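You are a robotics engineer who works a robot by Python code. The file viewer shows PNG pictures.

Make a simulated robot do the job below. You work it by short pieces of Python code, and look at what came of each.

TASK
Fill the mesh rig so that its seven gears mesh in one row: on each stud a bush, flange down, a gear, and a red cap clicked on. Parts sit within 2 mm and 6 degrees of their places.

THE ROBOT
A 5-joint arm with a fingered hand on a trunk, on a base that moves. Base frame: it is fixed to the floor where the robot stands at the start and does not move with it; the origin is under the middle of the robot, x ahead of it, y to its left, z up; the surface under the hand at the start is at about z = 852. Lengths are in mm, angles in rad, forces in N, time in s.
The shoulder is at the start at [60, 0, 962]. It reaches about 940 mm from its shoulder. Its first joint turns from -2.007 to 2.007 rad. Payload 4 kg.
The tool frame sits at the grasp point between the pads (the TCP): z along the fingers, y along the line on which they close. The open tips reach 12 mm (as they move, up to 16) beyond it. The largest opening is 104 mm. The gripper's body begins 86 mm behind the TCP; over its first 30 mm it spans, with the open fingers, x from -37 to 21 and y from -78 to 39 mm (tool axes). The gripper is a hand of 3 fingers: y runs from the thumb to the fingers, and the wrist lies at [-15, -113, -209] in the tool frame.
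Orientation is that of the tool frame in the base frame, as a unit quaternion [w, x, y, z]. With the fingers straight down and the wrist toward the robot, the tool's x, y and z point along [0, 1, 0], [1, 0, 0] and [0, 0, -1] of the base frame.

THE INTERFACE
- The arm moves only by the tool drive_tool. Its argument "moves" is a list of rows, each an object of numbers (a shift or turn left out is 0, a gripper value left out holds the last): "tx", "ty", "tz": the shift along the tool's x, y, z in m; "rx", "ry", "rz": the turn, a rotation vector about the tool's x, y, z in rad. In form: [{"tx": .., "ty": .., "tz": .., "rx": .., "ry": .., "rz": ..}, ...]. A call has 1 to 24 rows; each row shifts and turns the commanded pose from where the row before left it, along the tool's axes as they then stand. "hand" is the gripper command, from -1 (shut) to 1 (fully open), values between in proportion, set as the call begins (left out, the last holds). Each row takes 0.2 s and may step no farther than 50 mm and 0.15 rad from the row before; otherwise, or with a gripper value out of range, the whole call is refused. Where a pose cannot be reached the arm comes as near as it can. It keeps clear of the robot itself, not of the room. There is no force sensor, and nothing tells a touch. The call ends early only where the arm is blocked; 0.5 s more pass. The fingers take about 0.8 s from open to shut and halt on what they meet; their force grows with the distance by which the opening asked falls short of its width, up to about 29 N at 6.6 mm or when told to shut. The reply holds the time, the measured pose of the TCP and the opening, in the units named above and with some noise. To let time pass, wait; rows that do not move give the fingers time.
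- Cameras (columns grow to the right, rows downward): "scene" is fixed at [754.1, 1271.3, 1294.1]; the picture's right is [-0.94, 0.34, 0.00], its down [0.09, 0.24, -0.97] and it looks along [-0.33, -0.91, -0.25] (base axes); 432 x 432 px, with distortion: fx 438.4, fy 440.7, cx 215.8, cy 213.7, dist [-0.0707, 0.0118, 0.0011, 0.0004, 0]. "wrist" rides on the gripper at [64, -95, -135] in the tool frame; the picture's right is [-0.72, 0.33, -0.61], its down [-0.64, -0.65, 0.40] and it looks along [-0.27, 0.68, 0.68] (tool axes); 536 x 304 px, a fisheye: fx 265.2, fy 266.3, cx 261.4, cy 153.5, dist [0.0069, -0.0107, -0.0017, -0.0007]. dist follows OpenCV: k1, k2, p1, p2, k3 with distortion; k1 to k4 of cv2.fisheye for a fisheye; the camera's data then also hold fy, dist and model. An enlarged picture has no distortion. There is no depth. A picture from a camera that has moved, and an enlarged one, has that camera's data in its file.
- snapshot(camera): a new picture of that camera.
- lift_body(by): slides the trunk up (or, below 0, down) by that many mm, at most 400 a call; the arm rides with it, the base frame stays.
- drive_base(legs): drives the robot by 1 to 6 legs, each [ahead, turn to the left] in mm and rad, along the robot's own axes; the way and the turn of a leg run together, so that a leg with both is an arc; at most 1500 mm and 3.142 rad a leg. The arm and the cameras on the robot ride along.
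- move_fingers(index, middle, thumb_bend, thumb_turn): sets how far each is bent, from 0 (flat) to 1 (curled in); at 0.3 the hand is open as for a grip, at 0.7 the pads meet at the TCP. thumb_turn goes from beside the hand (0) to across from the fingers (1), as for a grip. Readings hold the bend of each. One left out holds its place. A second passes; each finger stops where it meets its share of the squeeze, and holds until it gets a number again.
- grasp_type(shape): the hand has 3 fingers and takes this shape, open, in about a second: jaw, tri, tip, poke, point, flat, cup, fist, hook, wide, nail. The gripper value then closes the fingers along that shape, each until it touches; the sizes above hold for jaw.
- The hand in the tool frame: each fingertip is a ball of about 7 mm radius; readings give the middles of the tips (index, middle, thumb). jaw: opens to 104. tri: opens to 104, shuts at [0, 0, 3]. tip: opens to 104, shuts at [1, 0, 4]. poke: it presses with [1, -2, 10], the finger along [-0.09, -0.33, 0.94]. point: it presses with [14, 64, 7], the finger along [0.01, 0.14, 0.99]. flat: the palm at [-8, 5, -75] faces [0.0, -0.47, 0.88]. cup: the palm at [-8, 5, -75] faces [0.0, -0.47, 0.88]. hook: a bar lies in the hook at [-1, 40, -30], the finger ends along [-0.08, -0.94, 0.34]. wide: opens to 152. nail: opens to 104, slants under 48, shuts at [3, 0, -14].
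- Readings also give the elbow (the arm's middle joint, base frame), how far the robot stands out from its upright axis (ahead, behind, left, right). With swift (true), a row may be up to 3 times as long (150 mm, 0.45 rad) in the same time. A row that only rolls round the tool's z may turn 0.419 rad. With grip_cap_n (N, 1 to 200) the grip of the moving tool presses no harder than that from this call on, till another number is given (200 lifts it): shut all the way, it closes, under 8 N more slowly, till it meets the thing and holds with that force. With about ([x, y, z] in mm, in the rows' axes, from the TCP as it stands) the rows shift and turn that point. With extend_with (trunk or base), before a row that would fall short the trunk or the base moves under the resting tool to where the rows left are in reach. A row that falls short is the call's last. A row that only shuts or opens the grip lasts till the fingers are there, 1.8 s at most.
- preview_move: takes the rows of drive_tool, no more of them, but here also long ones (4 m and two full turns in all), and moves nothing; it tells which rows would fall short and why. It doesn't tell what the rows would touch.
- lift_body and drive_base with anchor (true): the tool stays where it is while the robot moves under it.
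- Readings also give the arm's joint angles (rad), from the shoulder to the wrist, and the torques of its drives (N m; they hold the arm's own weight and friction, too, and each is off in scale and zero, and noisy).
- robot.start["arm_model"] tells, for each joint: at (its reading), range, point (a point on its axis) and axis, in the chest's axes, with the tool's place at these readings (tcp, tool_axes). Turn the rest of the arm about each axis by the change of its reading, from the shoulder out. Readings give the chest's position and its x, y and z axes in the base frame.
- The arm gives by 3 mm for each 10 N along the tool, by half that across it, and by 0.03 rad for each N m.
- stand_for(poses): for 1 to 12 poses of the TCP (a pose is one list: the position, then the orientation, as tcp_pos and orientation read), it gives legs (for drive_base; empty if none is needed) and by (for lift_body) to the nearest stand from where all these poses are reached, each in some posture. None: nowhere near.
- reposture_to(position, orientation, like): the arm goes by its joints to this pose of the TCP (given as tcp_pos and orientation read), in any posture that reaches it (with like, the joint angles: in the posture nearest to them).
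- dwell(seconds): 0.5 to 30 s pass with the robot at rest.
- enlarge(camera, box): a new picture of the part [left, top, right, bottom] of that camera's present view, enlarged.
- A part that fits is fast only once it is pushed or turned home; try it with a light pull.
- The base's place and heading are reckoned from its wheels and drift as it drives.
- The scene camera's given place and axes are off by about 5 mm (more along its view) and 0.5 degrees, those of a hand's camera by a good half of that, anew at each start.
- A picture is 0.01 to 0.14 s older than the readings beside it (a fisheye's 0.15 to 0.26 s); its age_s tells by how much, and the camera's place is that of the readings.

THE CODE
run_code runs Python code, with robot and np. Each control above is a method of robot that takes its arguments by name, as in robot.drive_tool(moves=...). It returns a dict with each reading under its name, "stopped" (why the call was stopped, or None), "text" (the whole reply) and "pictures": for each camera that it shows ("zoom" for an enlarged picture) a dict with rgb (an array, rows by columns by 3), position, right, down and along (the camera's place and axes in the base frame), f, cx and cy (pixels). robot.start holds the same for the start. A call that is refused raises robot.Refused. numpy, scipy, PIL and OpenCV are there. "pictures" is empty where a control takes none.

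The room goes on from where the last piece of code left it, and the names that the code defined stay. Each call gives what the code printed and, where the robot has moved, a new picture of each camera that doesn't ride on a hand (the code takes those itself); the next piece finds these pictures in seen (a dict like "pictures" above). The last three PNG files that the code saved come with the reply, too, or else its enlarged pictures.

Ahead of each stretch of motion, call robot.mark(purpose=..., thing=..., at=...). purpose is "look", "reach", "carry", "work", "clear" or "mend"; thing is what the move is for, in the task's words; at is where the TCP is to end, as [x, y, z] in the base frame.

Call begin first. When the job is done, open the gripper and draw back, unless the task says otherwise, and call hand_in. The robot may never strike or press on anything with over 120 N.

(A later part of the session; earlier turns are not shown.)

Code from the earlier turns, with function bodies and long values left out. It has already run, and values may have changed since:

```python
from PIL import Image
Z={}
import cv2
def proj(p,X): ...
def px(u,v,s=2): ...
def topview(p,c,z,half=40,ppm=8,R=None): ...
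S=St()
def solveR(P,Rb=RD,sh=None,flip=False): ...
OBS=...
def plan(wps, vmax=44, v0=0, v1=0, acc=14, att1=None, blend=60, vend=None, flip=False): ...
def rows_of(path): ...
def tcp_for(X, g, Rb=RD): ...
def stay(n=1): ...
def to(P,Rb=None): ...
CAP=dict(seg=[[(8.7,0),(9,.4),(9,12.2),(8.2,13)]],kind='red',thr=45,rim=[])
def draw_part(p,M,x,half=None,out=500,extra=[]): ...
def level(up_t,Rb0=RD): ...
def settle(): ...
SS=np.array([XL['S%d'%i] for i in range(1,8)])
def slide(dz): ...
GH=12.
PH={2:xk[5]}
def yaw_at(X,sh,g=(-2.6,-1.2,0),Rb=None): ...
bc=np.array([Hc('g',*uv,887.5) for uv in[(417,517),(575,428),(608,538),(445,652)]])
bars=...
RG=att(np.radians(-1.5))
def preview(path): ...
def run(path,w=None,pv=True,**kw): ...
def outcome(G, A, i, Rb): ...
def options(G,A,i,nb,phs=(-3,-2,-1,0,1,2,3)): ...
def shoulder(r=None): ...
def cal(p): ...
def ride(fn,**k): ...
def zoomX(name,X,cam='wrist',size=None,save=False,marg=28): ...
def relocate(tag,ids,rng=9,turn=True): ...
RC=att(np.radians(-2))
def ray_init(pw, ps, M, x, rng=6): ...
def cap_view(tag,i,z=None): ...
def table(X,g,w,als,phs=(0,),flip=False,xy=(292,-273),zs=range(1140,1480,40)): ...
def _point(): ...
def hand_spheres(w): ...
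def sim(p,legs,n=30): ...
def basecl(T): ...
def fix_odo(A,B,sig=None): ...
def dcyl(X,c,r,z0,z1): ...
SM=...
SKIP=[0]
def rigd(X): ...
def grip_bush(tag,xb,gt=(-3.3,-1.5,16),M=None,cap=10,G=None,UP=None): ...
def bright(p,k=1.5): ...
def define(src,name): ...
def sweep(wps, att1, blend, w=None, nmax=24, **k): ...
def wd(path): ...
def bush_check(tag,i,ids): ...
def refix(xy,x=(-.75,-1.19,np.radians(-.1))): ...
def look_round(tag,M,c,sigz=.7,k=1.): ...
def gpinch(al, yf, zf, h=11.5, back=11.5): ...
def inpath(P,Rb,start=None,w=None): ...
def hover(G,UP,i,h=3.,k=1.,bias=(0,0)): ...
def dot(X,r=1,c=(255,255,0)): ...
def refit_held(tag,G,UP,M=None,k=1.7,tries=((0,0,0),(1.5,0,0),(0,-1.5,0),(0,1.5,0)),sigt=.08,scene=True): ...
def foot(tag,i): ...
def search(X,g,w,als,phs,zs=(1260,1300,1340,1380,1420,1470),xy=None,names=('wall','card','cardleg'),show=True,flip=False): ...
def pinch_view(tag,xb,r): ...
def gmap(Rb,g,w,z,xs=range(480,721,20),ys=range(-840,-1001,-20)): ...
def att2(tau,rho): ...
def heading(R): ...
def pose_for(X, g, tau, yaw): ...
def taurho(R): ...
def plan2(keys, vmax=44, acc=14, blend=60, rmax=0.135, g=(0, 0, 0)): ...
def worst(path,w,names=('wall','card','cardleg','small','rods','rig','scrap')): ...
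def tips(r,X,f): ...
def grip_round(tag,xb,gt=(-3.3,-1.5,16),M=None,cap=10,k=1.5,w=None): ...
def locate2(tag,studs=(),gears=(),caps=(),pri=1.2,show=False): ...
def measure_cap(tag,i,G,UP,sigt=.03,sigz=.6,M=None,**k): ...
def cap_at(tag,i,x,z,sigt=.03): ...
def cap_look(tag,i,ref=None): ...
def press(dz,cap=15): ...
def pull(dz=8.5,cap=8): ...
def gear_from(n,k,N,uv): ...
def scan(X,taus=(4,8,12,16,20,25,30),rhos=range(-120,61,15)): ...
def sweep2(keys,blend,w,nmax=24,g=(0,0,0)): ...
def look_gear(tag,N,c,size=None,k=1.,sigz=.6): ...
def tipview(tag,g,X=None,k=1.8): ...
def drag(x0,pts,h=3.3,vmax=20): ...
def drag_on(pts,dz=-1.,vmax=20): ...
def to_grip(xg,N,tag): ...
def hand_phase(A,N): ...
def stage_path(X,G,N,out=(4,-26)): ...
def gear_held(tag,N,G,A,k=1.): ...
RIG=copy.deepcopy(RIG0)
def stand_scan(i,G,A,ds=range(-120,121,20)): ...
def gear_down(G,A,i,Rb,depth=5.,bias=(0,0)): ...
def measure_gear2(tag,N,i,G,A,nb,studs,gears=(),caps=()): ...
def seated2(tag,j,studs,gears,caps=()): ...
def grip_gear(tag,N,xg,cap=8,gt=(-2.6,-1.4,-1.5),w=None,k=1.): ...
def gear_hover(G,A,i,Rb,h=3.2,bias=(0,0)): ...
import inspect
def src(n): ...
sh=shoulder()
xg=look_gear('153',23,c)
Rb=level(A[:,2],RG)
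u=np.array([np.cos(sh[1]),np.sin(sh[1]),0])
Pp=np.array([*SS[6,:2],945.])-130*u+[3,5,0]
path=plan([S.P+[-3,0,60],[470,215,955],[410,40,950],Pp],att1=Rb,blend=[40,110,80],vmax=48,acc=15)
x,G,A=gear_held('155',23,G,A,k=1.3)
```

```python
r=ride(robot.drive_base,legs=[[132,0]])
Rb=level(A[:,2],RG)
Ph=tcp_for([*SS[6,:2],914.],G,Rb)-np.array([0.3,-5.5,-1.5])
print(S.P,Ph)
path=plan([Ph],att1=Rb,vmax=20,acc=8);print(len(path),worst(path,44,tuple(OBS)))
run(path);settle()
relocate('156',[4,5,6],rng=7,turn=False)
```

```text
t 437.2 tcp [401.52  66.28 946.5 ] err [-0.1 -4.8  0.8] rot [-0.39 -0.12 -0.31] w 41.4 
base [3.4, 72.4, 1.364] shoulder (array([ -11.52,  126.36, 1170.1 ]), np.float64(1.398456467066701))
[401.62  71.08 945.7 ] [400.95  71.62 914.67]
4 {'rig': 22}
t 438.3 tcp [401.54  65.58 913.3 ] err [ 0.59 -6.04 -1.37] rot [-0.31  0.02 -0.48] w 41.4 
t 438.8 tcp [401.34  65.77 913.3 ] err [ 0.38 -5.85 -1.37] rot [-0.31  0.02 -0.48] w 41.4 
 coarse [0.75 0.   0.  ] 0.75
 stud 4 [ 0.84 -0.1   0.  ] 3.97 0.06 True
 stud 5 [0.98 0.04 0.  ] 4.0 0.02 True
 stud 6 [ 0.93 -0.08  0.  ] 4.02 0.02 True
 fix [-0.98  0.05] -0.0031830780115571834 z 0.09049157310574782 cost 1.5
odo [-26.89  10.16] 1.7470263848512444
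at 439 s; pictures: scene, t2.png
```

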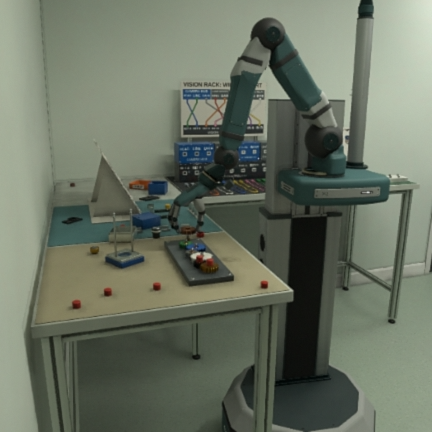

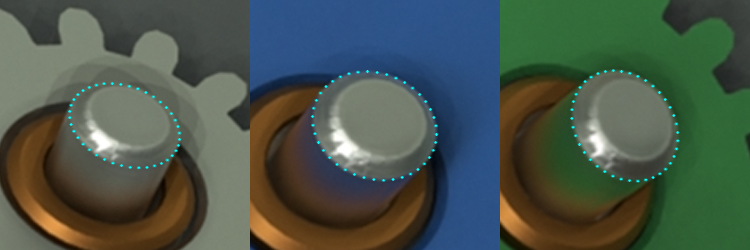

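```python
SKIP[0]=7
x,G,A=measure_gear2('157',23,7,G,A,6,studs=[4,5,6],gears=[5,6],caps=[1,2])
op=options(G,A,7,[6],phs=(-2,-1,-.5,0,.5,1,2))
```

```text
gear [397.   140.31 884.2 ] tilt [0. 0.] phase 6.01 score 0.92 n [270] of 282 grow 0.07 sd [0.02 0.02 0.01 0.05 0.05 0.03] cost 14.5
gear [414.98  99.89 884.2 ] tilt [-0.   -0.01] phase 19.49 score 0.91 n [201] of 210 grow 0.04 sd [0.02 0.02 0.01 0.05 0.05 0.06] cost 9.3
 camera shift [-0.12 -0.02  0.21] [('stud', 4, 0.09), ('stud', 5, 0.05), ('stud', 6, 0.06), ('gear', 5, 0.13), ('gear', 6, 0.44), ('cap', 1, 0.24), ('cap', 2, 0.13)]
gear [396.65  60.83 914.82] tilt [-1.19  0.01] phase 0.59 score 0.51 n [147] of 255 grow 0.06 sd [0.22 0.2  0.33 0.18 0.17 0.08] cost 11.5
scene scan: lower by 0.5 [0.16 0.17 0.17 0.19 0.23 0.27 0.33 0.41 0.47 0.46 0.42 0.37 0.29 0.21]
in hand [-4.85 -2.76 -0.33] [-0.    0.02 -1.  ] turned -0.36 offset of bottom [-0.53 -2.42  9.05] mesh error 0.78
lean -2 tilt 2.0 mesh [np.float64(2.27)]
lean -1 tilt 1.0 mesh [np.float64(0.82)]
lean -0.5 tilt 0.5 mesh [np.float64(0.1)]
lean 0 tilt 0.0 mesh [np.float64(-0.63)]
lean 0.5 tilt 0.5 mesh [np.float64(-1.35)]
lean 1 tilt 1.0 mesh [np.float64(-2.08)]
lean 2 tilt 2.0 mesh [np.float64(-3.53)]
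at 439 s; pictures: t.png
```

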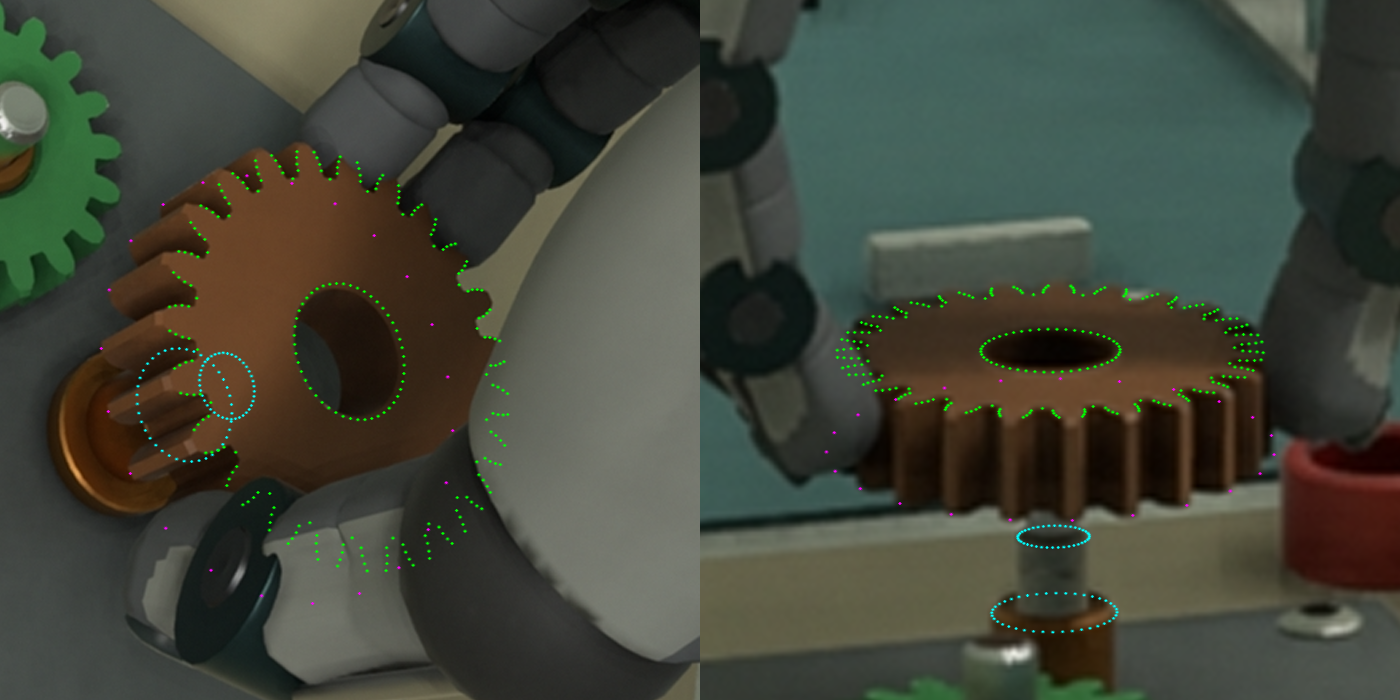

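```python
gear_hover(G,A,7,op[-.5],h=3.4,bias=(0,.2))
x,G,A=measure_gear2('158',23,7,G,A,6,studs=[4,5,6],gears=[5,6],caps=[1,2])
op=options(G,A,7,[6],phs=(-1,-.5,0,.5,1)); print(outcome(G,A,7,S.Rb)[1:], S.P, outcome(G,A,7,S.Rb)[0])
```

```text
t 439.9 tcp [401.38  68.26 900.8 ] err [ 0.82 -5.85 -0.31] rot [-0.53 -0.23 -0.14] w 41.4 
t 440.4 tcp [401.48  68.16 900.9 ] err [ 0.92 -5.95 -0.21] rot [-0.53 -0.23 -0.14] w 41.4 
gear [396.66 140.88 884.2 ] tilt [ 0.01 -0.02] phase 6.07 score 0.92 n [266] of 282 grow 0.07 sd [0.02 0.02 0.01 0.05 0.05 0.03] cost 13.2
gear [414.7  100.53 884.2 ] tilt [ 0.   -0.01] phase 19.53 score 0.81 n [194] of 210 grow 0.04 sd [0.02 0.02 0.01 0.05 0.05 0.06] cost 10.7
 camera shift [ 0.32 -0.64  0.04] [('stud', 4, 0.1), ('stud', 5, 0.03), ('stud', 6, 0.03), ('gear', 5, 0.11), ('gear', 6, 0.47), ('cap', 1, 0.21), ('cap', 2, 0.14)]
gear [398.95  62.77 901.01] tilt [-0.6  -0.46] phase 0.19 score 0.53 n [146] of 255 grow 0.06 sd [0.22 0.2  0.33 0.17 0.18 0.08] cost 12.3
scene scan: lower by -0.1 [0.18 0.2  0.23 0.25 0.29 0.37 0.43 0.43 0.38 0.31 0.23 0.17 0.14 0.11]
in hand [-4.68 -2.96 -0.59] [-0.    0.02 -1.  ] turned -0.01 offset of bottom [ 1.48  0.04 -4.16] mesh error 0.42
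lean -1 tilt 1.0 mesh [np.float64(1.1)]
lean -0.5 tilt 0.5 mesh [np.float64(0.36)]
lean 0 tilt 0.0 mesh [np.float64(-0.38)]
lean 0.5 tilt 0.5 mesh [np.float64(-1.12)]
lean 1 tilt 1.0 mesh [np.float64(-1.86)]
(np.float64(0.7537757359629996), np.float64(0.15187625883097639)) [400.56  74.11 901.11] [399.09  74.07 897.29]
at 440 s; pictures: scene, t.png
```

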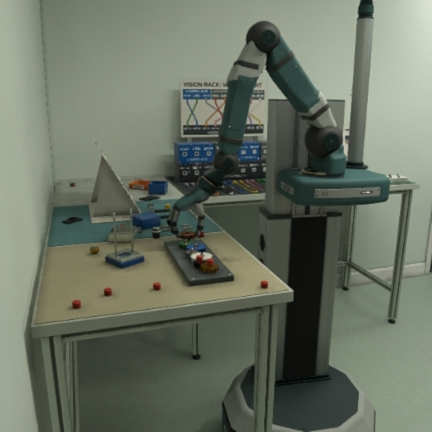

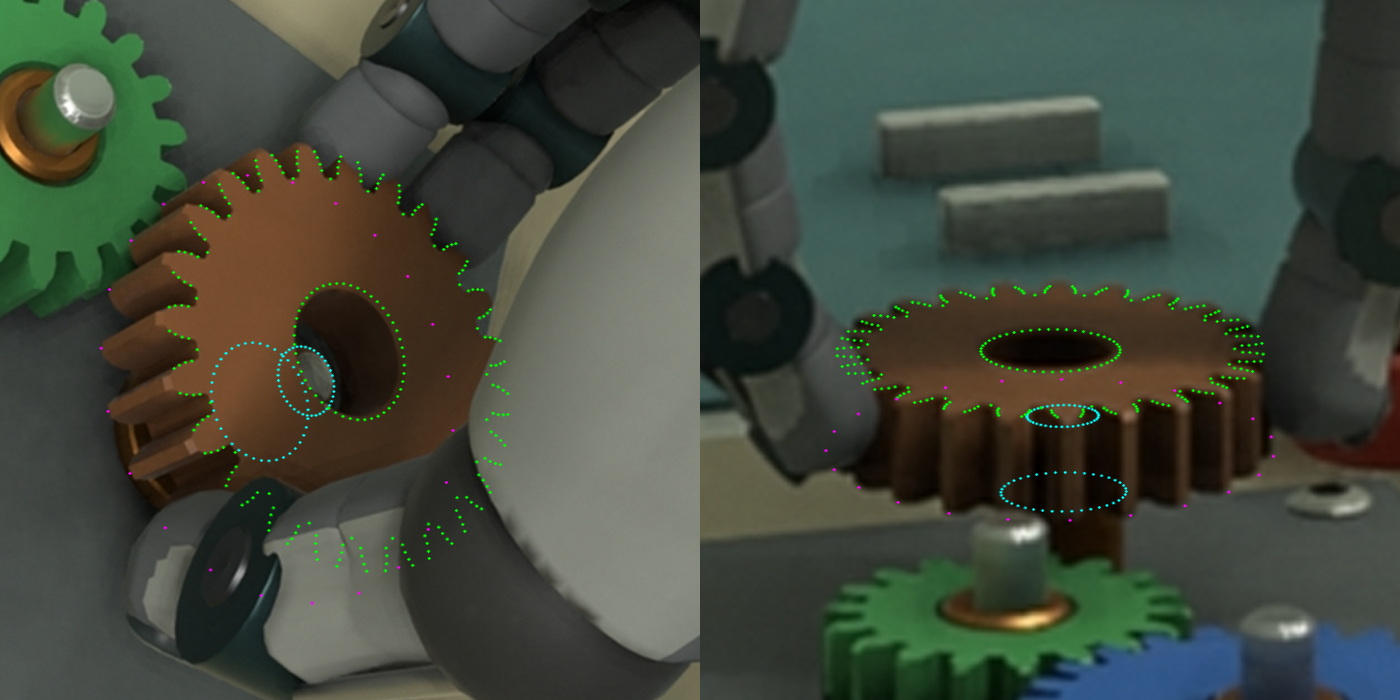

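```python
gear_down(G,A,7,S.Rb,bias=(0,0)); settle()
x,g,a=measure_gear2('159',23,7,G,A,6,studs=[4,5,6],gears=[5,6],caps=[1,2])
print(G,g, x[2]-GH)
```

```text
t 441.8 tcp [398.18  68.26 892.1 ] err [-0.91 -5.81 -0.19] rot [-0.53 -0.23 -0.1 ] w 41.0 
[0.05, -13.65, 0.17, -1.12, 0.17, -0.64, 0.12]
t 442.3 tcp [398.18  68.26 892.2 ] err [-0.91 -5.81 -0.09] rot [-0.53 -0.23 -0.1 ] w 41.0 
gear [397.53 140.17 884.2 ] tilt [-0.   -0.05] phase 6.06 score 0.91 n [273] of 282 grow 0.12 sd [0.02 0.02 0.01 0.05 0.05 0.03] cost 21.8
gear [415.43  99.57 884.2 ] tilt [-0.01 -0.04] phase 18.57 score 0.85 n [200] of 210 grow 0.08 sd [0.02 0.02 0.01 0.05 0.05 0.06] cost 18.1
 camera shift [-0.2   0.1  -0.44] [('stud', 4, 0.12), ('stud', 5, 0.05), ('stud', 6, 0.16), ('gear', 5, 0.18), ('gear', 6, 0.34), ('cap', 1, 0.22), ('cap', 2, 0.8)]
gear [396.22  62.89 892.45] tilt [-0.95 -0.38] phase 0.08 score 0.59 n [163] of 255 grow 0.03 sd [0.22 0.19 0.31 0.17 0.17 0.08] cost 14.5
scene scan: lower by 0.7 [0.15 0.17 0.15 0.14 0.14 0.16 0.2  0.27 0.35 0.37 0.34 0.29 0.24 0.18]
in hand [-4.97 -2.55 -0.16] [-0.    0.02 -1.  ] turned -0.04 offset of bottom [ -0.74  -0.43 -13.52] mesh error -0.44
[-4.68 -2.96 -0.59] [-4.97 -2.55 -0.16] 879.7545283851848
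at 442 s; pictures: scene, t.png
```

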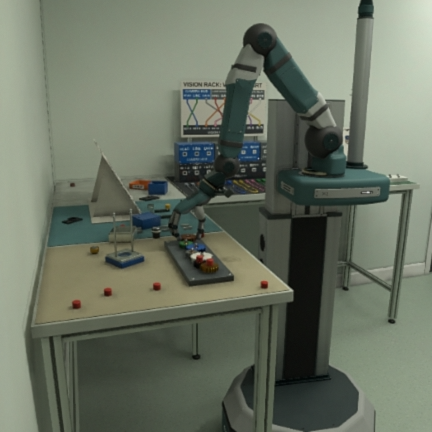

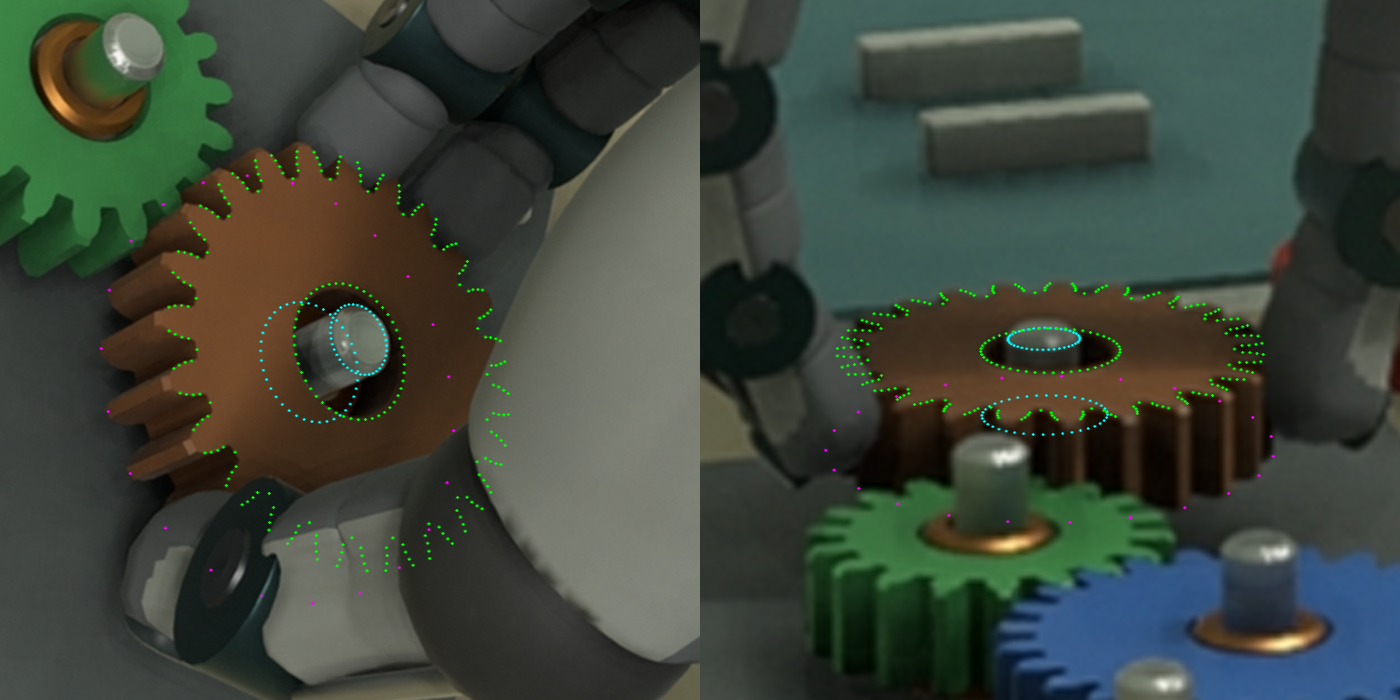

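```python
slide(6.4)
robot.mark(purpose='clear',thing='brown gear',at=[float(v) for v in S.P])
run(stay(1),w=60); RIG[7].add('g'); SKIP[0]=0; settle()
seated2('160',7,[4,5,6],[5,6],[1,2]); print(np.degrees(PH[7]))
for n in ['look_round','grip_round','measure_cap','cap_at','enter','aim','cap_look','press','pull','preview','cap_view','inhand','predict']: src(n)
print(CAP)
```

```text
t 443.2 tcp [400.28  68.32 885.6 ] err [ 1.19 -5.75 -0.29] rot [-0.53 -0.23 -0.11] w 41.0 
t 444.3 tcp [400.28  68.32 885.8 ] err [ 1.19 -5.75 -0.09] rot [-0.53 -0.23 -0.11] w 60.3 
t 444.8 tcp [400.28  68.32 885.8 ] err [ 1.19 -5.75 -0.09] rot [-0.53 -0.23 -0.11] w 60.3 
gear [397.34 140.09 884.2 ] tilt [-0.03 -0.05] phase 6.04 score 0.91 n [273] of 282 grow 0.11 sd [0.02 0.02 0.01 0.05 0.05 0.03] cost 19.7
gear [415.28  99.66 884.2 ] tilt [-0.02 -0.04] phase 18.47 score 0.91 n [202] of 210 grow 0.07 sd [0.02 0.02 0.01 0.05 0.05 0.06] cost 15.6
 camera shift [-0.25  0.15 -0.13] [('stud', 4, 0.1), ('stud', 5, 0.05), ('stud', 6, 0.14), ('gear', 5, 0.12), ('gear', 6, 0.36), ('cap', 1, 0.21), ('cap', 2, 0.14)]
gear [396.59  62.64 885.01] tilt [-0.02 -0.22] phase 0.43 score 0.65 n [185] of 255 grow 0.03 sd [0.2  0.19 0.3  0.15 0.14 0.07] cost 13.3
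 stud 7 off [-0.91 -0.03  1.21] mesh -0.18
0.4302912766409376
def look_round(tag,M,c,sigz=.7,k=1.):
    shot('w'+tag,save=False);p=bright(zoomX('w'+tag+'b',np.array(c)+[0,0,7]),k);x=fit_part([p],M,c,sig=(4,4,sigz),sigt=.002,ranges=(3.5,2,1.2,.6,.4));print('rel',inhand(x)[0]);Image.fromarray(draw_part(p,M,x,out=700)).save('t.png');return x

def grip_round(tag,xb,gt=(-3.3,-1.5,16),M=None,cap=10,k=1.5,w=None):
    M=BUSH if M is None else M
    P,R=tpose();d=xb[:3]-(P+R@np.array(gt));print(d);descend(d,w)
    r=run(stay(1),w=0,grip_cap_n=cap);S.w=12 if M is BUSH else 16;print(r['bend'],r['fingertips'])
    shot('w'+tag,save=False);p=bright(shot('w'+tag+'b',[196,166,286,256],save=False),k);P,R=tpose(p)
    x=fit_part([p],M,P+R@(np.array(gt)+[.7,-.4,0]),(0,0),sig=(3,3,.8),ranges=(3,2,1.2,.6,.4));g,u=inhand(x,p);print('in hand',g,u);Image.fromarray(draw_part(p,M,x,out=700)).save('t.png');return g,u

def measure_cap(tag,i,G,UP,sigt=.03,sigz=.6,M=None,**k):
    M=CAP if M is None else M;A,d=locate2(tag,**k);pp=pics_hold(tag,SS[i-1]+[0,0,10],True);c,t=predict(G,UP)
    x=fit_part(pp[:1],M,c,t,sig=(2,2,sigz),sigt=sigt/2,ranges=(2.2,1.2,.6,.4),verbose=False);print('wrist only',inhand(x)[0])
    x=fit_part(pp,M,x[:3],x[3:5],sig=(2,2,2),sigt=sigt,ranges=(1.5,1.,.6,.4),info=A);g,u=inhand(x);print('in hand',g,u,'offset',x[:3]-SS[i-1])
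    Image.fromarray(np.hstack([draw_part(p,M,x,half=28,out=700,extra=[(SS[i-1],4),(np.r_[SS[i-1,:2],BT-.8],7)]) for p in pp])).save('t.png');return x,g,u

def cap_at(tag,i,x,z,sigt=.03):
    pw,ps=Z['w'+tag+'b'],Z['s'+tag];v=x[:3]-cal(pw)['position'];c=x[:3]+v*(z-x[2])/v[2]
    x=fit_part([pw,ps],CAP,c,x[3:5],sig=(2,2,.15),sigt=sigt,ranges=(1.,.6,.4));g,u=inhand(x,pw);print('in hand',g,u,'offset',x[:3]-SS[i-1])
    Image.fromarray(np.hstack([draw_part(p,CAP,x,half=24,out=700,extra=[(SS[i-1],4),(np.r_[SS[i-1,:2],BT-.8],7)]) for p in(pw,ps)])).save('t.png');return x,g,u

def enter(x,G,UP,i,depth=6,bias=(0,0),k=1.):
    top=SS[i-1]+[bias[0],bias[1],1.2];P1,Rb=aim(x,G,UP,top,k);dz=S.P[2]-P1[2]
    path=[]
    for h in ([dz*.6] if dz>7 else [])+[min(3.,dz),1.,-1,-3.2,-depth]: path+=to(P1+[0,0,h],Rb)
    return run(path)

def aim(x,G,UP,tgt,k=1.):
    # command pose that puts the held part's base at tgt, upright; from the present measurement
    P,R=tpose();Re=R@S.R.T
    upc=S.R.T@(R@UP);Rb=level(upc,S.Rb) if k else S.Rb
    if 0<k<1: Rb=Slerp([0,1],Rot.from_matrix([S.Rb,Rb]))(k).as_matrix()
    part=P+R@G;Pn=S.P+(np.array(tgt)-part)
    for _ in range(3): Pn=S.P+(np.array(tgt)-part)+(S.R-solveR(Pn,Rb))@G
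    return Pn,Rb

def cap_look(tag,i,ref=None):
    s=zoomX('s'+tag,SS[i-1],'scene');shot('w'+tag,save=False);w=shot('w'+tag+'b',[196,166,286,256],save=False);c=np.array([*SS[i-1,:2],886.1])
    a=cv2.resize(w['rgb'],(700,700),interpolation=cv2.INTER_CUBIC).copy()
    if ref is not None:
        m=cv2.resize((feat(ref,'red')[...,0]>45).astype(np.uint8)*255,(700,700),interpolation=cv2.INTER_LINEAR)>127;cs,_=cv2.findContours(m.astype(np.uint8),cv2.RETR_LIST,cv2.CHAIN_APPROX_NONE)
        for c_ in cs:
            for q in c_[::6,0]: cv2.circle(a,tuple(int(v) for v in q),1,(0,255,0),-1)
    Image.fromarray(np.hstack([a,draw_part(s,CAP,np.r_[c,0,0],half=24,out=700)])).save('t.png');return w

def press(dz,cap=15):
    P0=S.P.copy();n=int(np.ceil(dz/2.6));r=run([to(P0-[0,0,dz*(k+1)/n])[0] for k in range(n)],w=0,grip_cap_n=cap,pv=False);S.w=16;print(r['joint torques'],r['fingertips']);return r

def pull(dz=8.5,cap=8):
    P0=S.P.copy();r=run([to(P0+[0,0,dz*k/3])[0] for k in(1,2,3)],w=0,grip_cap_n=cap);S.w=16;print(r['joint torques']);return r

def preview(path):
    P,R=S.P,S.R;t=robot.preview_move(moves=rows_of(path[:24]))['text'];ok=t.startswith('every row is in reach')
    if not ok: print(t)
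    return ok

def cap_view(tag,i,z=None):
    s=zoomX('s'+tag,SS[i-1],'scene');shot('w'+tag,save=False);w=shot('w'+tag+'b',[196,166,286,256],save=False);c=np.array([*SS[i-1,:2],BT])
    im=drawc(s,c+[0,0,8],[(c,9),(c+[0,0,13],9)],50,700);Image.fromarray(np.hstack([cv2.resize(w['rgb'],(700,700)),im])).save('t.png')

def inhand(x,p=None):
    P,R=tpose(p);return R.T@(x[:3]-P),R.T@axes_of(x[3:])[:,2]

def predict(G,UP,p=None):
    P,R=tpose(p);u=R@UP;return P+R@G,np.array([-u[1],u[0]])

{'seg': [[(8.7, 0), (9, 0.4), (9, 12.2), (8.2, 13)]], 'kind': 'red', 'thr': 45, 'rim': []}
at 445 s; pictures: scene, t.png
```

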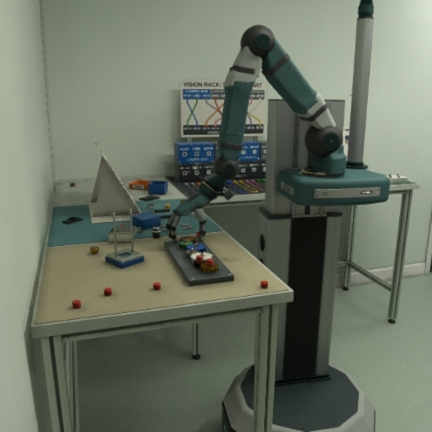

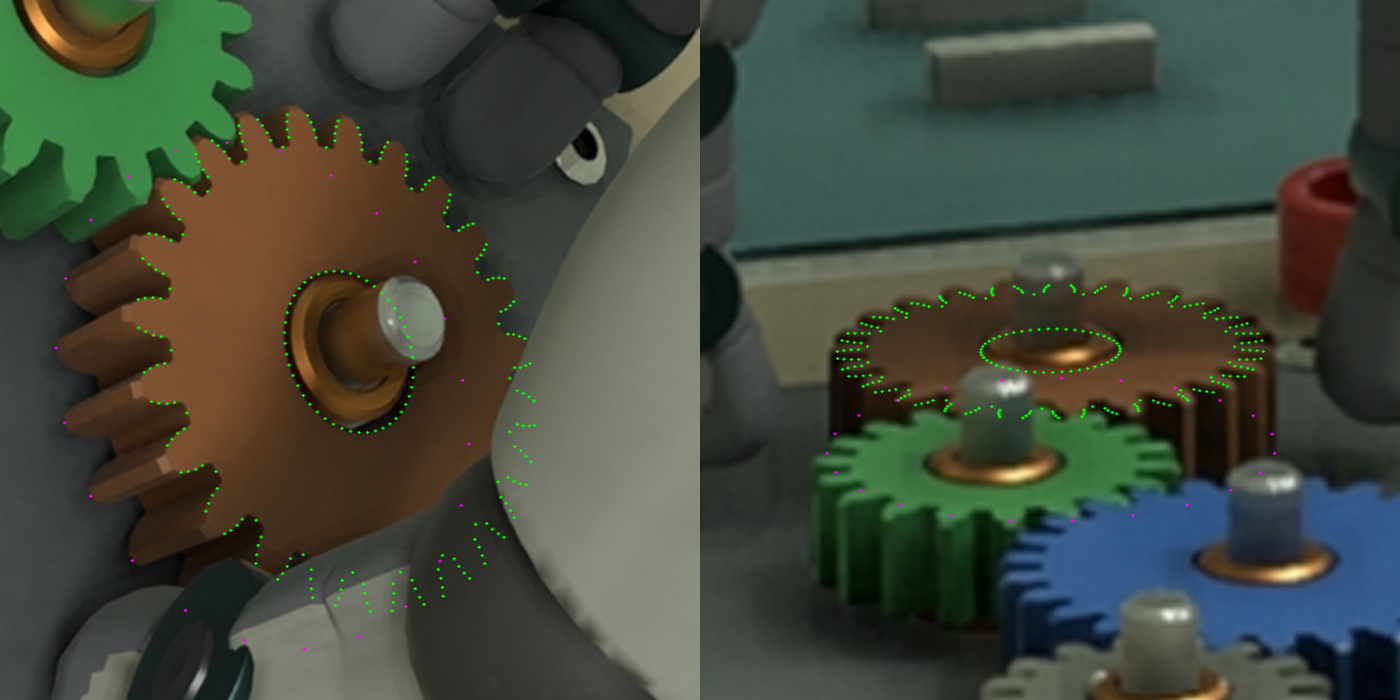

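```python
print(shoulder(),{k:(v if not callable(v) else 'fn') for k,v in OBS.items()})
ims=[]
for n in ['cap6','cap3','cap4','cap5','cap2']:
    xy=SM[n][0];X=np.array([*xy,852.6]);keep=SM.pop(n)
    Pg=tcp_for(X,(-2.1,-1.6,11.2),RC)-np.array([1,-5.5,-3]);R=solveR(Pg,RC)
    print(n,Pg,'wd',wd([(Pg,R,0)]),worst([(Pg,R),(Pg+[0,0,26],R)],33,tuple(OBS)),'yaw',round(yaw_at(X,shoulder()[0],Rb=RC),1))
    print('   ',robot.preview_move(moves=rows_of([(S.P+[0,0,60],S.R,0),(Pg+[0,0,60],R,0),(Pg,R,0)]))['text'][:200])
    SM[n]=keep
    s=zoomX('s161'+n,X+[0,0,6],'scene');ims.append(draw_part(s,CAP,np.r_[X,0,0],half=40,out=350))
Image.fromarray(np.hstack(ims)).save('t.png')
```

```text
(array([ -12.5 ,  126.74, 1170.1 ]), np.float64(1.3983029660527537)) {'wall': 'fn', 'card': 'fn', 'cardleg': 'fn', 'rods': 'fn', 'jig': 'fn', 'tray': 'fn', 'bluebox': 'fn', 'lensY': 'fn', 'lensK': 'fn', 'tubes': 'fn', 'bin': 'fn', 'scrap': 'fn', 'rig': 'fn', 'bars': 'fn', 'small': 'fn'}
cap6 [ 554.12 -195.83  866.85] wd 540 {'card': 67, 'tray': 45, 'bluebox': 16, 'bars': -3} yaw -31.3
    every row is in reach
fingertips at the last pose, as now bent (base frame): [[602.0, -232.0, 866.0], [593.0, -247.0, 866.0], [536.0, -197.0, 864.0]]
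cap3 [548.53 321.86 866.85] wd 483 {'rig': 75, 'small': 57} yaw 17.2
    every row is in reach
fingertips at the last pose, as now bent (base frame): [[615.0, 316.0, 862.0], [620.0, 300.0, 862.0], [544.0, 290.0, 861.0]]
cap4 [661.67 313.83 866.85] wd 587 {'small': 32} yaw 13.9
    would fall short: row 2 (row 2: the arm can't take that pose from this posture; short by 246.0 mm and 0.262 rad; another posture of the arm reaches the last pose; with extend_with the robot looks for 
cap5 [734.61 353.85 866.85] wd 667 {'wall': 43, 'small': 38} yaw 15.4
    would fall short: row 2 (row 2: the arm can't take that pose from this posture; short by 365.0 mm and 0.349 rad; another posture of the arm reaches the last pose; with extend_with the robot looks for 
cap2 [301.67 395.9  866.85] wd 309 {} yaw 37.9
    would fall short: row 2 (row 2: joint 3 at its end (1 is at the shoulder); short by 241.0 mm and 0.593 rad; another posture of the arm reaches the last pose; with extend_with the robot looks for a pla
at 445 s; pictures: scene, t.png
```

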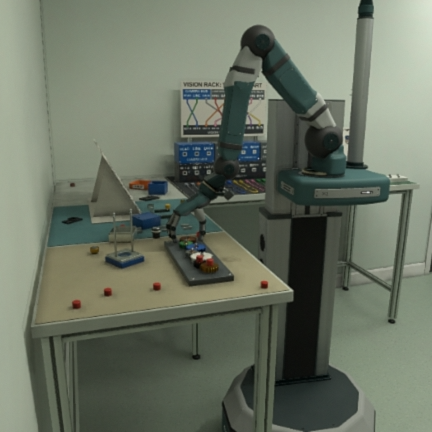

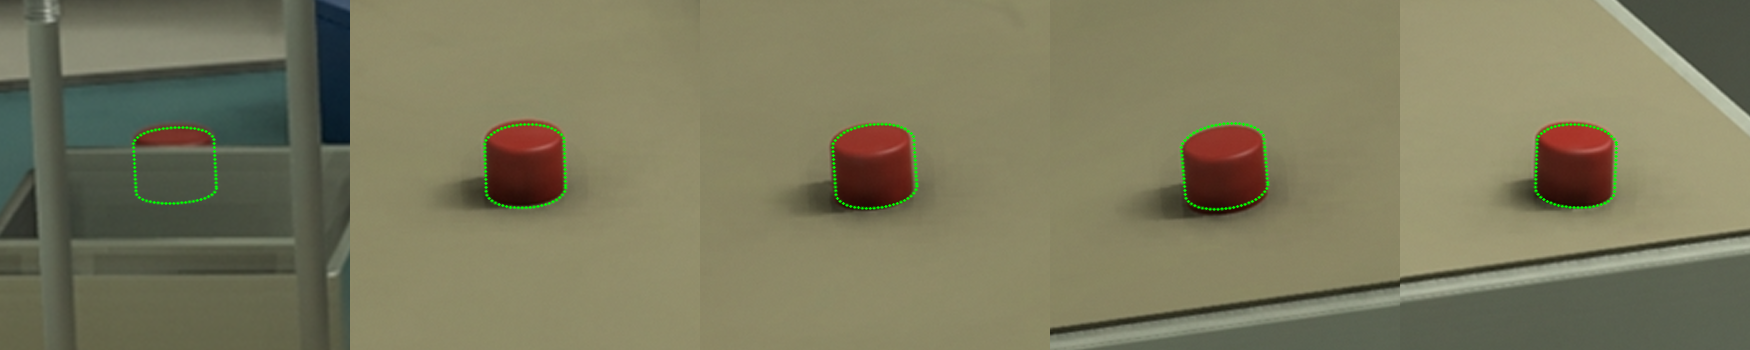

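```python
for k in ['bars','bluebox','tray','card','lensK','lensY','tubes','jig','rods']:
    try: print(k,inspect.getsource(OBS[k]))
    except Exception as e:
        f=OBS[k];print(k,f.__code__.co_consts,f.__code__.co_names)
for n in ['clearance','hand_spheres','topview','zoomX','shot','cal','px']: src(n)
X=np.array([553,-202.5,860.]);L=[]
for k,p in Z.items():
    try:
        c=cal(p);v=X-c['position'];d=v@c['along']
        if d<=0: continue
        q=px(p,X)
        q=np.ravel(q);h,w=p['rgb'].shape[:2]
        if 10<q[0]<w-10 and 10<q[1]<h-10: L.append((k,round(float(np.linalg.norm(v))),round(float(p['f']))))
    except Exception as e: pass
print([l for l in L if l[1]<700])
```

```text
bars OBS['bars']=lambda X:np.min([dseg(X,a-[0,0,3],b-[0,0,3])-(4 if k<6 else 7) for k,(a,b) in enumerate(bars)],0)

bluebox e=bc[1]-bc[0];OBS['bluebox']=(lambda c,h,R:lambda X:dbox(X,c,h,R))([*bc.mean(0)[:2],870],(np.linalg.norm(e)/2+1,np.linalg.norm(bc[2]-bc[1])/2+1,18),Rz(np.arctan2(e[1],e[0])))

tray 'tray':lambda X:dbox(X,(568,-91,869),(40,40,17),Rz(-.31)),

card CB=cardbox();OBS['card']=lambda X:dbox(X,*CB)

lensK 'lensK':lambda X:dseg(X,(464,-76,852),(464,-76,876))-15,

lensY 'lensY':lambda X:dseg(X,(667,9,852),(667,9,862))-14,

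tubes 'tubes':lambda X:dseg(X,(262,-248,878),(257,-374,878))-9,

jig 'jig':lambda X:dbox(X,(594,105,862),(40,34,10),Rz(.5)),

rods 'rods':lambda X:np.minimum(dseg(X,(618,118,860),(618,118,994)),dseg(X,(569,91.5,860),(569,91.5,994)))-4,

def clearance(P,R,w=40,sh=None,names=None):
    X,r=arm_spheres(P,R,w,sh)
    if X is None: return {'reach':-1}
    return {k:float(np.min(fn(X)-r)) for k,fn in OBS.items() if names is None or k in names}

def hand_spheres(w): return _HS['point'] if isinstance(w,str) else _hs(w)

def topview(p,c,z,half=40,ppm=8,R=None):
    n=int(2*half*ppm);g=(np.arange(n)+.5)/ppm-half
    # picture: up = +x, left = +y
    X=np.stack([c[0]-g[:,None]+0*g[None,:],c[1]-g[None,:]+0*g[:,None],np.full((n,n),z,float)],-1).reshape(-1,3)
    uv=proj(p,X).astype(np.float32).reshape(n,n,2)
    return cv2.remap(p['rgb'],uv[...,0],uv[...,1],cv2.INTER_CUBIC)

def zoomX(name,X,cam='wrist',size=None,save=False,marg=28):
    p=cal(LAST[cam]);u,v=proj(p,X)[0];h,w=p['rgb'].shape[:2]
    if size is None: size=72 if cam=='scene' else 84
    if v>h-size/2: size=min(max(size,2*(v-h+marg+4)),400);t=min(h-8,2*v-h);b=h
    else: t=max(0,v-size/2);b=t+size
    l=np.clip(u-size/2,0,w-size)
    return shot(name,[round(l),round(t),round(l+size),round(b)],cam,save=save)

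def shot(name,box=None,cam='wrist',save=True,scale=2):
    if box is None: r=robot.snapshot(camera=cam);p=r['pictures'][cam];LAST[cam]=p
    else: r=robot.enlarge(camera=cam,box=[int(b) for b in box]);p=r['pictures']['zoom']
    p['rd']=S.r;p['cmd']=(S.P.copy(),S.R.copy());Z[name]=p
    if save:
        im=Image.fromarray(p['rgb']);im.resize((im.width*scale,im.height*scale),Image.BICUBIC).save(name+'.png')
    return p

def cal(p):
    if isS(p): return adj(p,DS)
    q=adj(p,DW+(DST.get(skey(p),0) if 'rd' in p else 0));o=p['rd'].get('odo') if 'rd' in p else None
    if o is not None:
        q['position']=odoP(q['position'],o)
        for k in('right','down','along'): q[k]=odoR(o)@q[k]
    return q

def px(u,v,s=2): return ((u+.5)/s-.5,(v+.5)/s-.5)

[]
at 445 s; pictures: none, as the robot has not moved
```

```python
print(np.array(bars).round(0).tolist());print(bc)
L=[]
for k,p in Z.items():
    try:
        c=cal(p);v=X-c['position'];d=v@c['along']
        if d<=0: continue
        q=proj(c,X)[0];h,w=p['rgb'].shape[:2]
        if 10<q[0]<w-10 and 10<q[1]<h-10: L.append((k,round(float(np.linalg.norm(v))),round(float(p['f'])),q.round().tolist()))
    except Exception as e: pass
print(sorted([l for l in L if l[1]<600],key=lambda l:l[1]/l[2])[:20])
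```

```text
[[[548.0, -143.0, 860.0], [496.0, -143.0, 860.0]], [[546.0, -177.0, 860.0], [494.0, -175.0, 860.0]], [[432.0, -168.0, 860.0], [401.0, -168.0, 860.0]], [[433.0, -133.0, 860.0], [403.0, -132.0, 860.0]], [[357.0, -167.0, 860.0], [326.0, -165.0, 860.0]], [[359.0, -131.0, 860.0], [327.0, -129.0, 860.0]], [[404.0, -294.0, 860.0], [346.0, -290.0, 860.0]], [[327.0, -310.0, 860.0], [328.0, -364.0, 860.0]], [[420.0, -314.0, 860.0], [418.0, -368.0, 860.0]], [[402.0, -386.0, 860.0], [343.0, -383.0, 860.0]]]
[[ 489.34 -172.84  887.5 ]
 [ 520.27 -241.21  887.5 ]
 [ 449.69 -270.34  887.5 ]
 [ 421.07 -199.63  887.5 ]]
[('w155b', 407, 1018, [487.0, 68.0]), ('r', 481, 658, [328.0, 375.0]), ('w43', 287, 265, [205.0, 17.0]), ('w42', 302, 265, [193.0, 36.0]), ('w155', 407, 265, [311.0, 158.0]), ('w152', 459, 265, [410.0, 286.0]), ('w160', 459, 265, [388.0, 198.0]), ('w151', 461, 265, [407.0, 287.0]), ('w159', 461, 265, [385.0, 199.0]), ('w158', 463, 265, [381.0, 202.0]), ('w150', 465, 265, [402.0, 288.0]), ('w156', 468, 265, [373.0, 205.0]), ('w157', 468, 265, [373.0, 205.0]), ('w41b', 506, 286, [249.0, 274.0]), ('w149', 471, 265, [396.0, 288.0]), ('w149m', 471, 265, [396.0, 288.0]), ('w145', 512, 265, [412.0, 252.0]), ('w1a', 422, 218, [341.0, 304.0]), ('w144', 514, 265, [409.0, 253.0]), ('w143', 516, 265, [404.0, 254.0])]
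at 445 s; pictures: none, as the robot has not moved
```

```python
ims=[]
Pg=tcp_for([553,-204,852.6],(-2.1,-1.6,11.2),RC);R=solveR(Pg,RC)
ft=np.array([[6,23.5,4],[-11,23.5,4],[0,-24.5,3]])@R.T+Pg
for k in ['w43','w42','w41b','w1a']:
    c=cal(Z[k]);im=topview(c,[553,-202.5],860,half=90,ppm=3.5).copy()
    for q,r,col in [(f,7,(0,255,0)) for f in ft]+[((553,-202.5),9,(255,255,0))]:
        cv2.circle(im,(int((-202.5-q[1]+90)*3.5),int((553-q[0]+90)*3.5)),int(r*3.5),col,1)
    ims.append(im)
Image.fromarray(np.vstack([np.hstack(ims[:2]),np.hstack(ims[2:])])).save('t.png');print(ft)
Image.fromarray(np.vstack([cv2.resize(Z[k]['rgb'],(1072,608),interpolation=cv2.INTER_CUBIC) for k in('w43','w155')])).save('t2.png')
```

```text
[[ 578.41 -210.05  860.67]
 [ 569.54 -224.55  860.67]
 [ 534.33 -190.12  860.  ]]
at 445 s; pictures: t.png, t2.png
```

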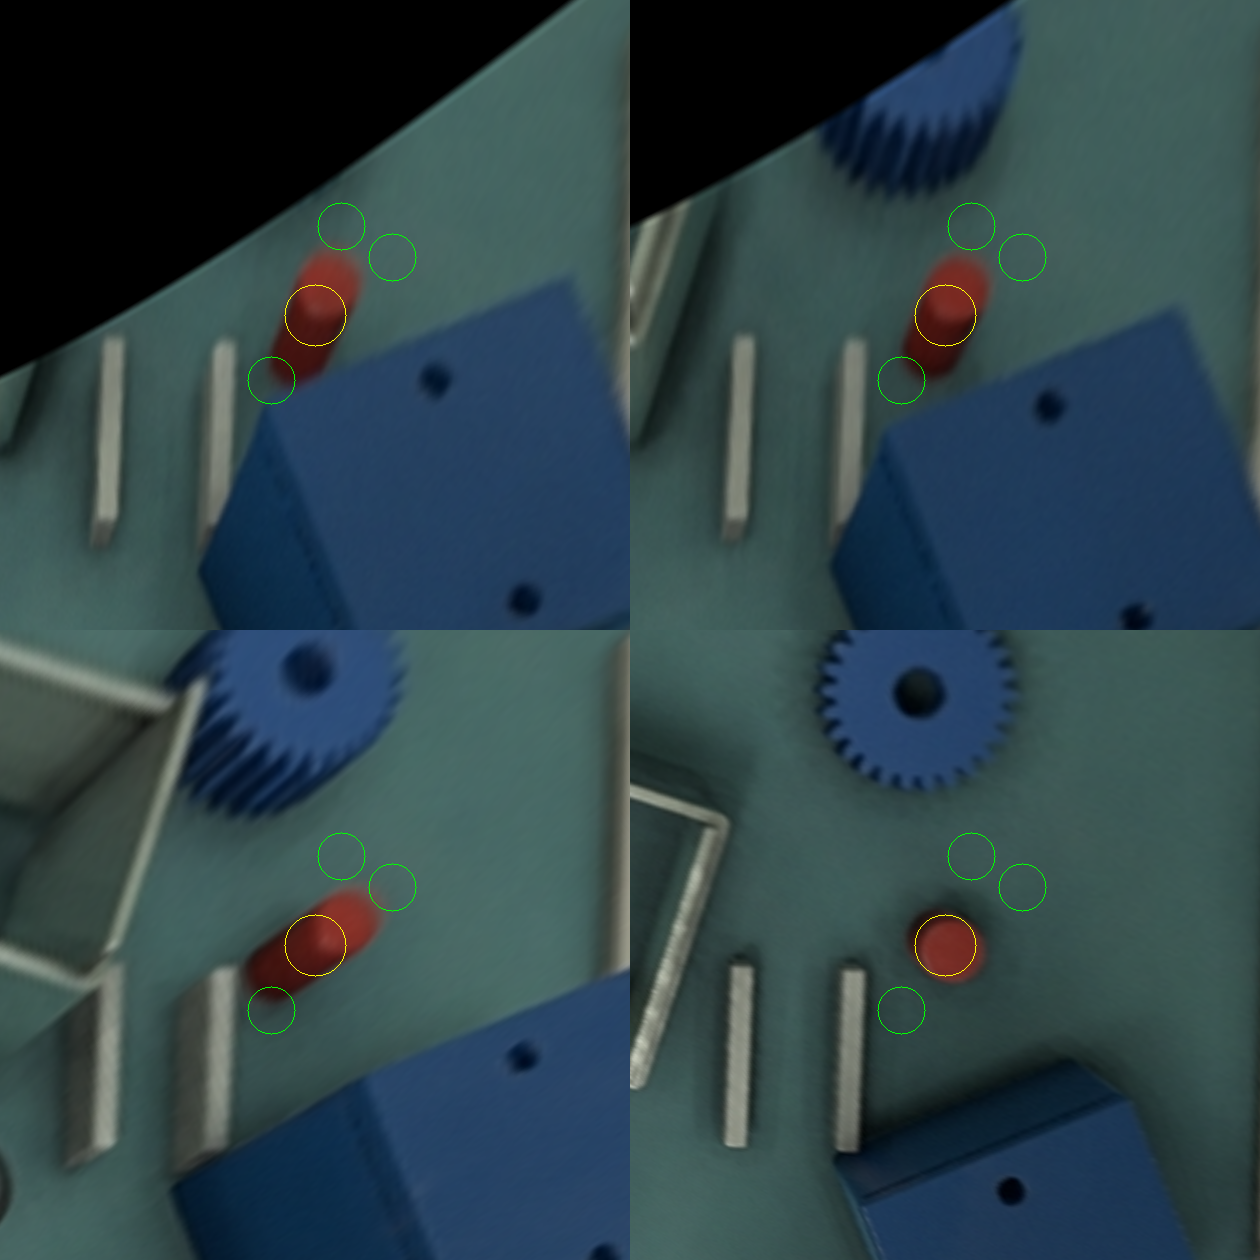

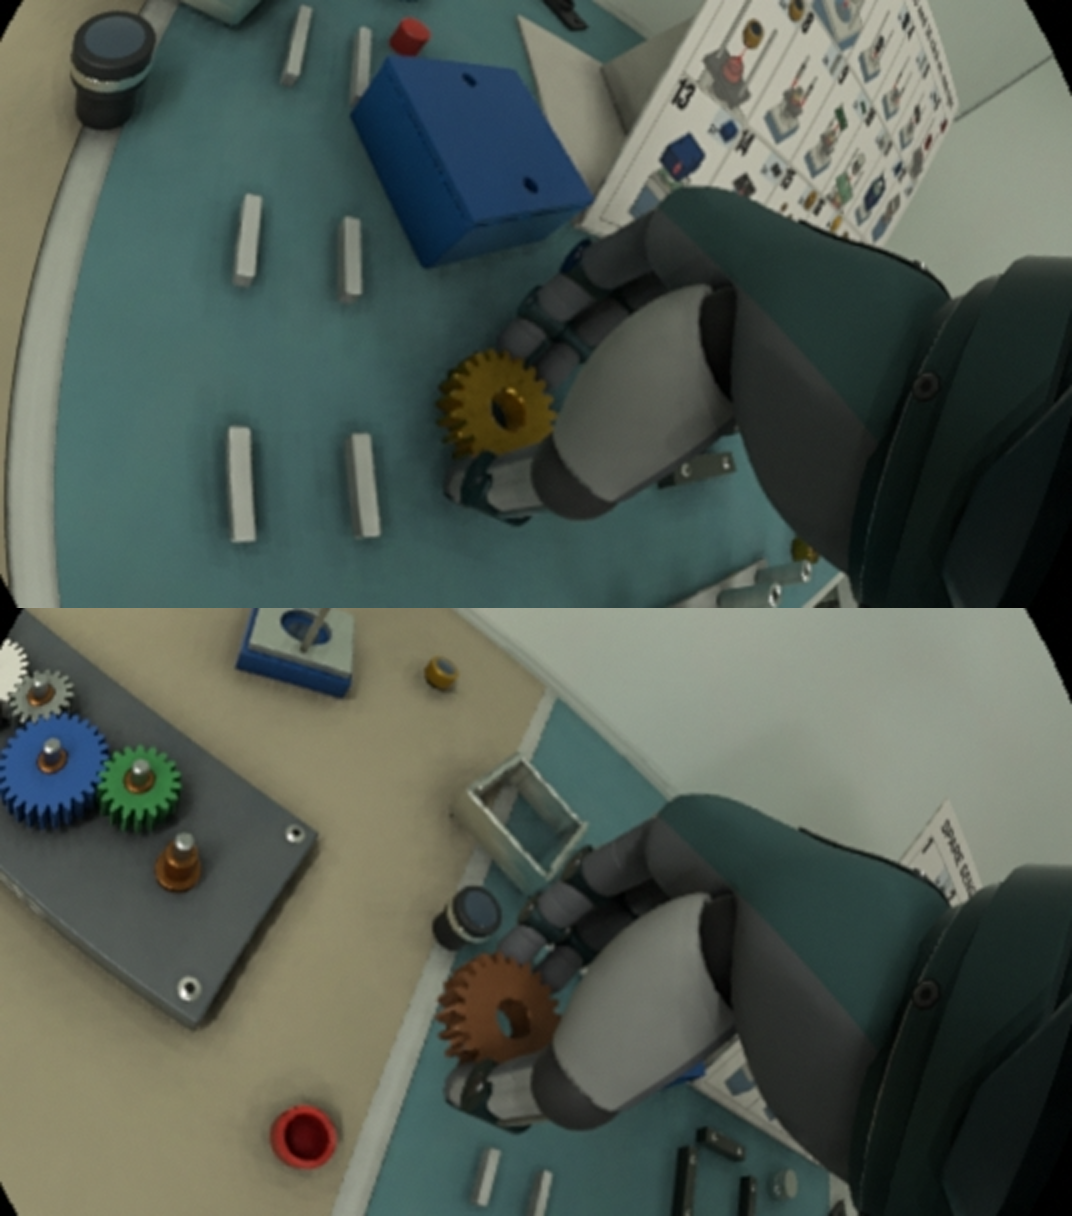

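```python
smc=SM.pop('cap6');X=np.array([553,-203.5,852.6])
Ph=tcp_for(X+[0,0,26],(-2.1,-1.6,11.2),RC)-np.array([0,-5,-2])
path=plan([S.P+[0,0,62],Ph+[-10,14,58],Ph],att1=RC,blend=[45,50],vmax=48,acc=15)
print(len(path),Ph,wd(path),worst(path[:3],30,tuple(OBS)),worst(path[3:],30,tuple(OBS)),preview(path))
ext=path+to(Ph+[0,-5,-27],RC);print(preview(ext))
print(worst([(S.P-[0,6,0],S.R)],60,('rig',)))
print(S.r['joint angles'] if 'joint angles' in S.r else S.r.keys())
```

```text
11 [ 555.13 -197.34  891.85] 302 {'rig': 1} {'card': 66, 'tray': 51, 'bluebox': 24, 'lensK': 47, 'rig': 59, 'bars': 21} True
True
{'rig': 5}
[1.574, 0.559, 0.0, 2.443, 0.0, -0.531, -0.023]
at 445 s; pictures: scene
```

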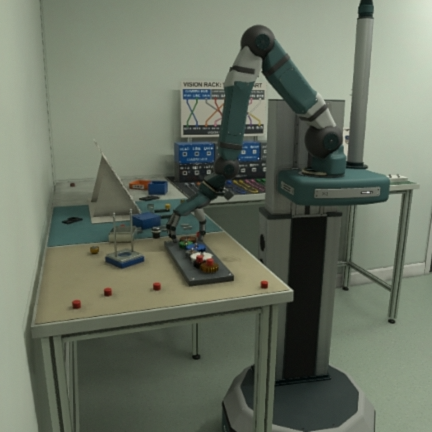

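```python
wv=worst(path[3:],60,tuple(OBS));print(wv);assert min(wv.values())>8
robot.mark(purpose='reach',thing='red cap',at=[554.,-201.,864.])
run(path);settle()
xc=look_round('162',CAP,X,sigz=.7,k=1.3)
c=cal(Z['w162']);pz=bright(zoomX('w162c',X+[-10,8,6],size=130),1.3);c=cal(pz)
im=topview(c,xc[:2],860,half=50,ppm=7).copy()
Pg=tcp_for(xc[:3],(-2.1,-1.6,11.2),RC);R=solveR(Pg,RC);ft=np.array([[6,22,4],[-11,22,4],[0,-23,3]])@R.T+Pg
for q,r,col in [(f,7,(0,255,0)) for f in ft]+[(xc,9,(255,255,0))]: cv2.circle(im,(int((xc[1]-q[1]+50)*7),int((xc[0]-q[0]+50)*7)),int(r*7),col,1)
Image.fromarray(np.hstack([im,cv2.resize(pz['rgb'],(700,700))])).save('t2.png');print(S.r['joint angles'])
```

```text
{'card': 66, 'tray': 48, 'bluebox': 18, 'lensK': 49, 'rig': 56, 'bars': 19}
t 447.5 tcp [ 553.31 -202.64  892.2 ] err [-1.82 -5.3   0.35] rot [-0.54 -0.14 -0.08] w 60.3 
t 448.0 tcp [ 553.21 -202.74  892.3 ] err [-1.91 -5.4   0.45] rot [-0.54 -0.14 -0.08] w 60.3 
fit [ 551.21 -201.41  854.43] tilt [-0.   -0.01] n [146] sd [0.13 0.24 0.37 0.11 0.11] cam [ 0. -0. -0.] cost 15.7
rel [ 0.5  -4.78 36.83]
[1.95, 0.888, 0.0, 1.599, 0.0, -0.031, -0.01]
at 448 s; pictures: scene, t.png, t2.png
```

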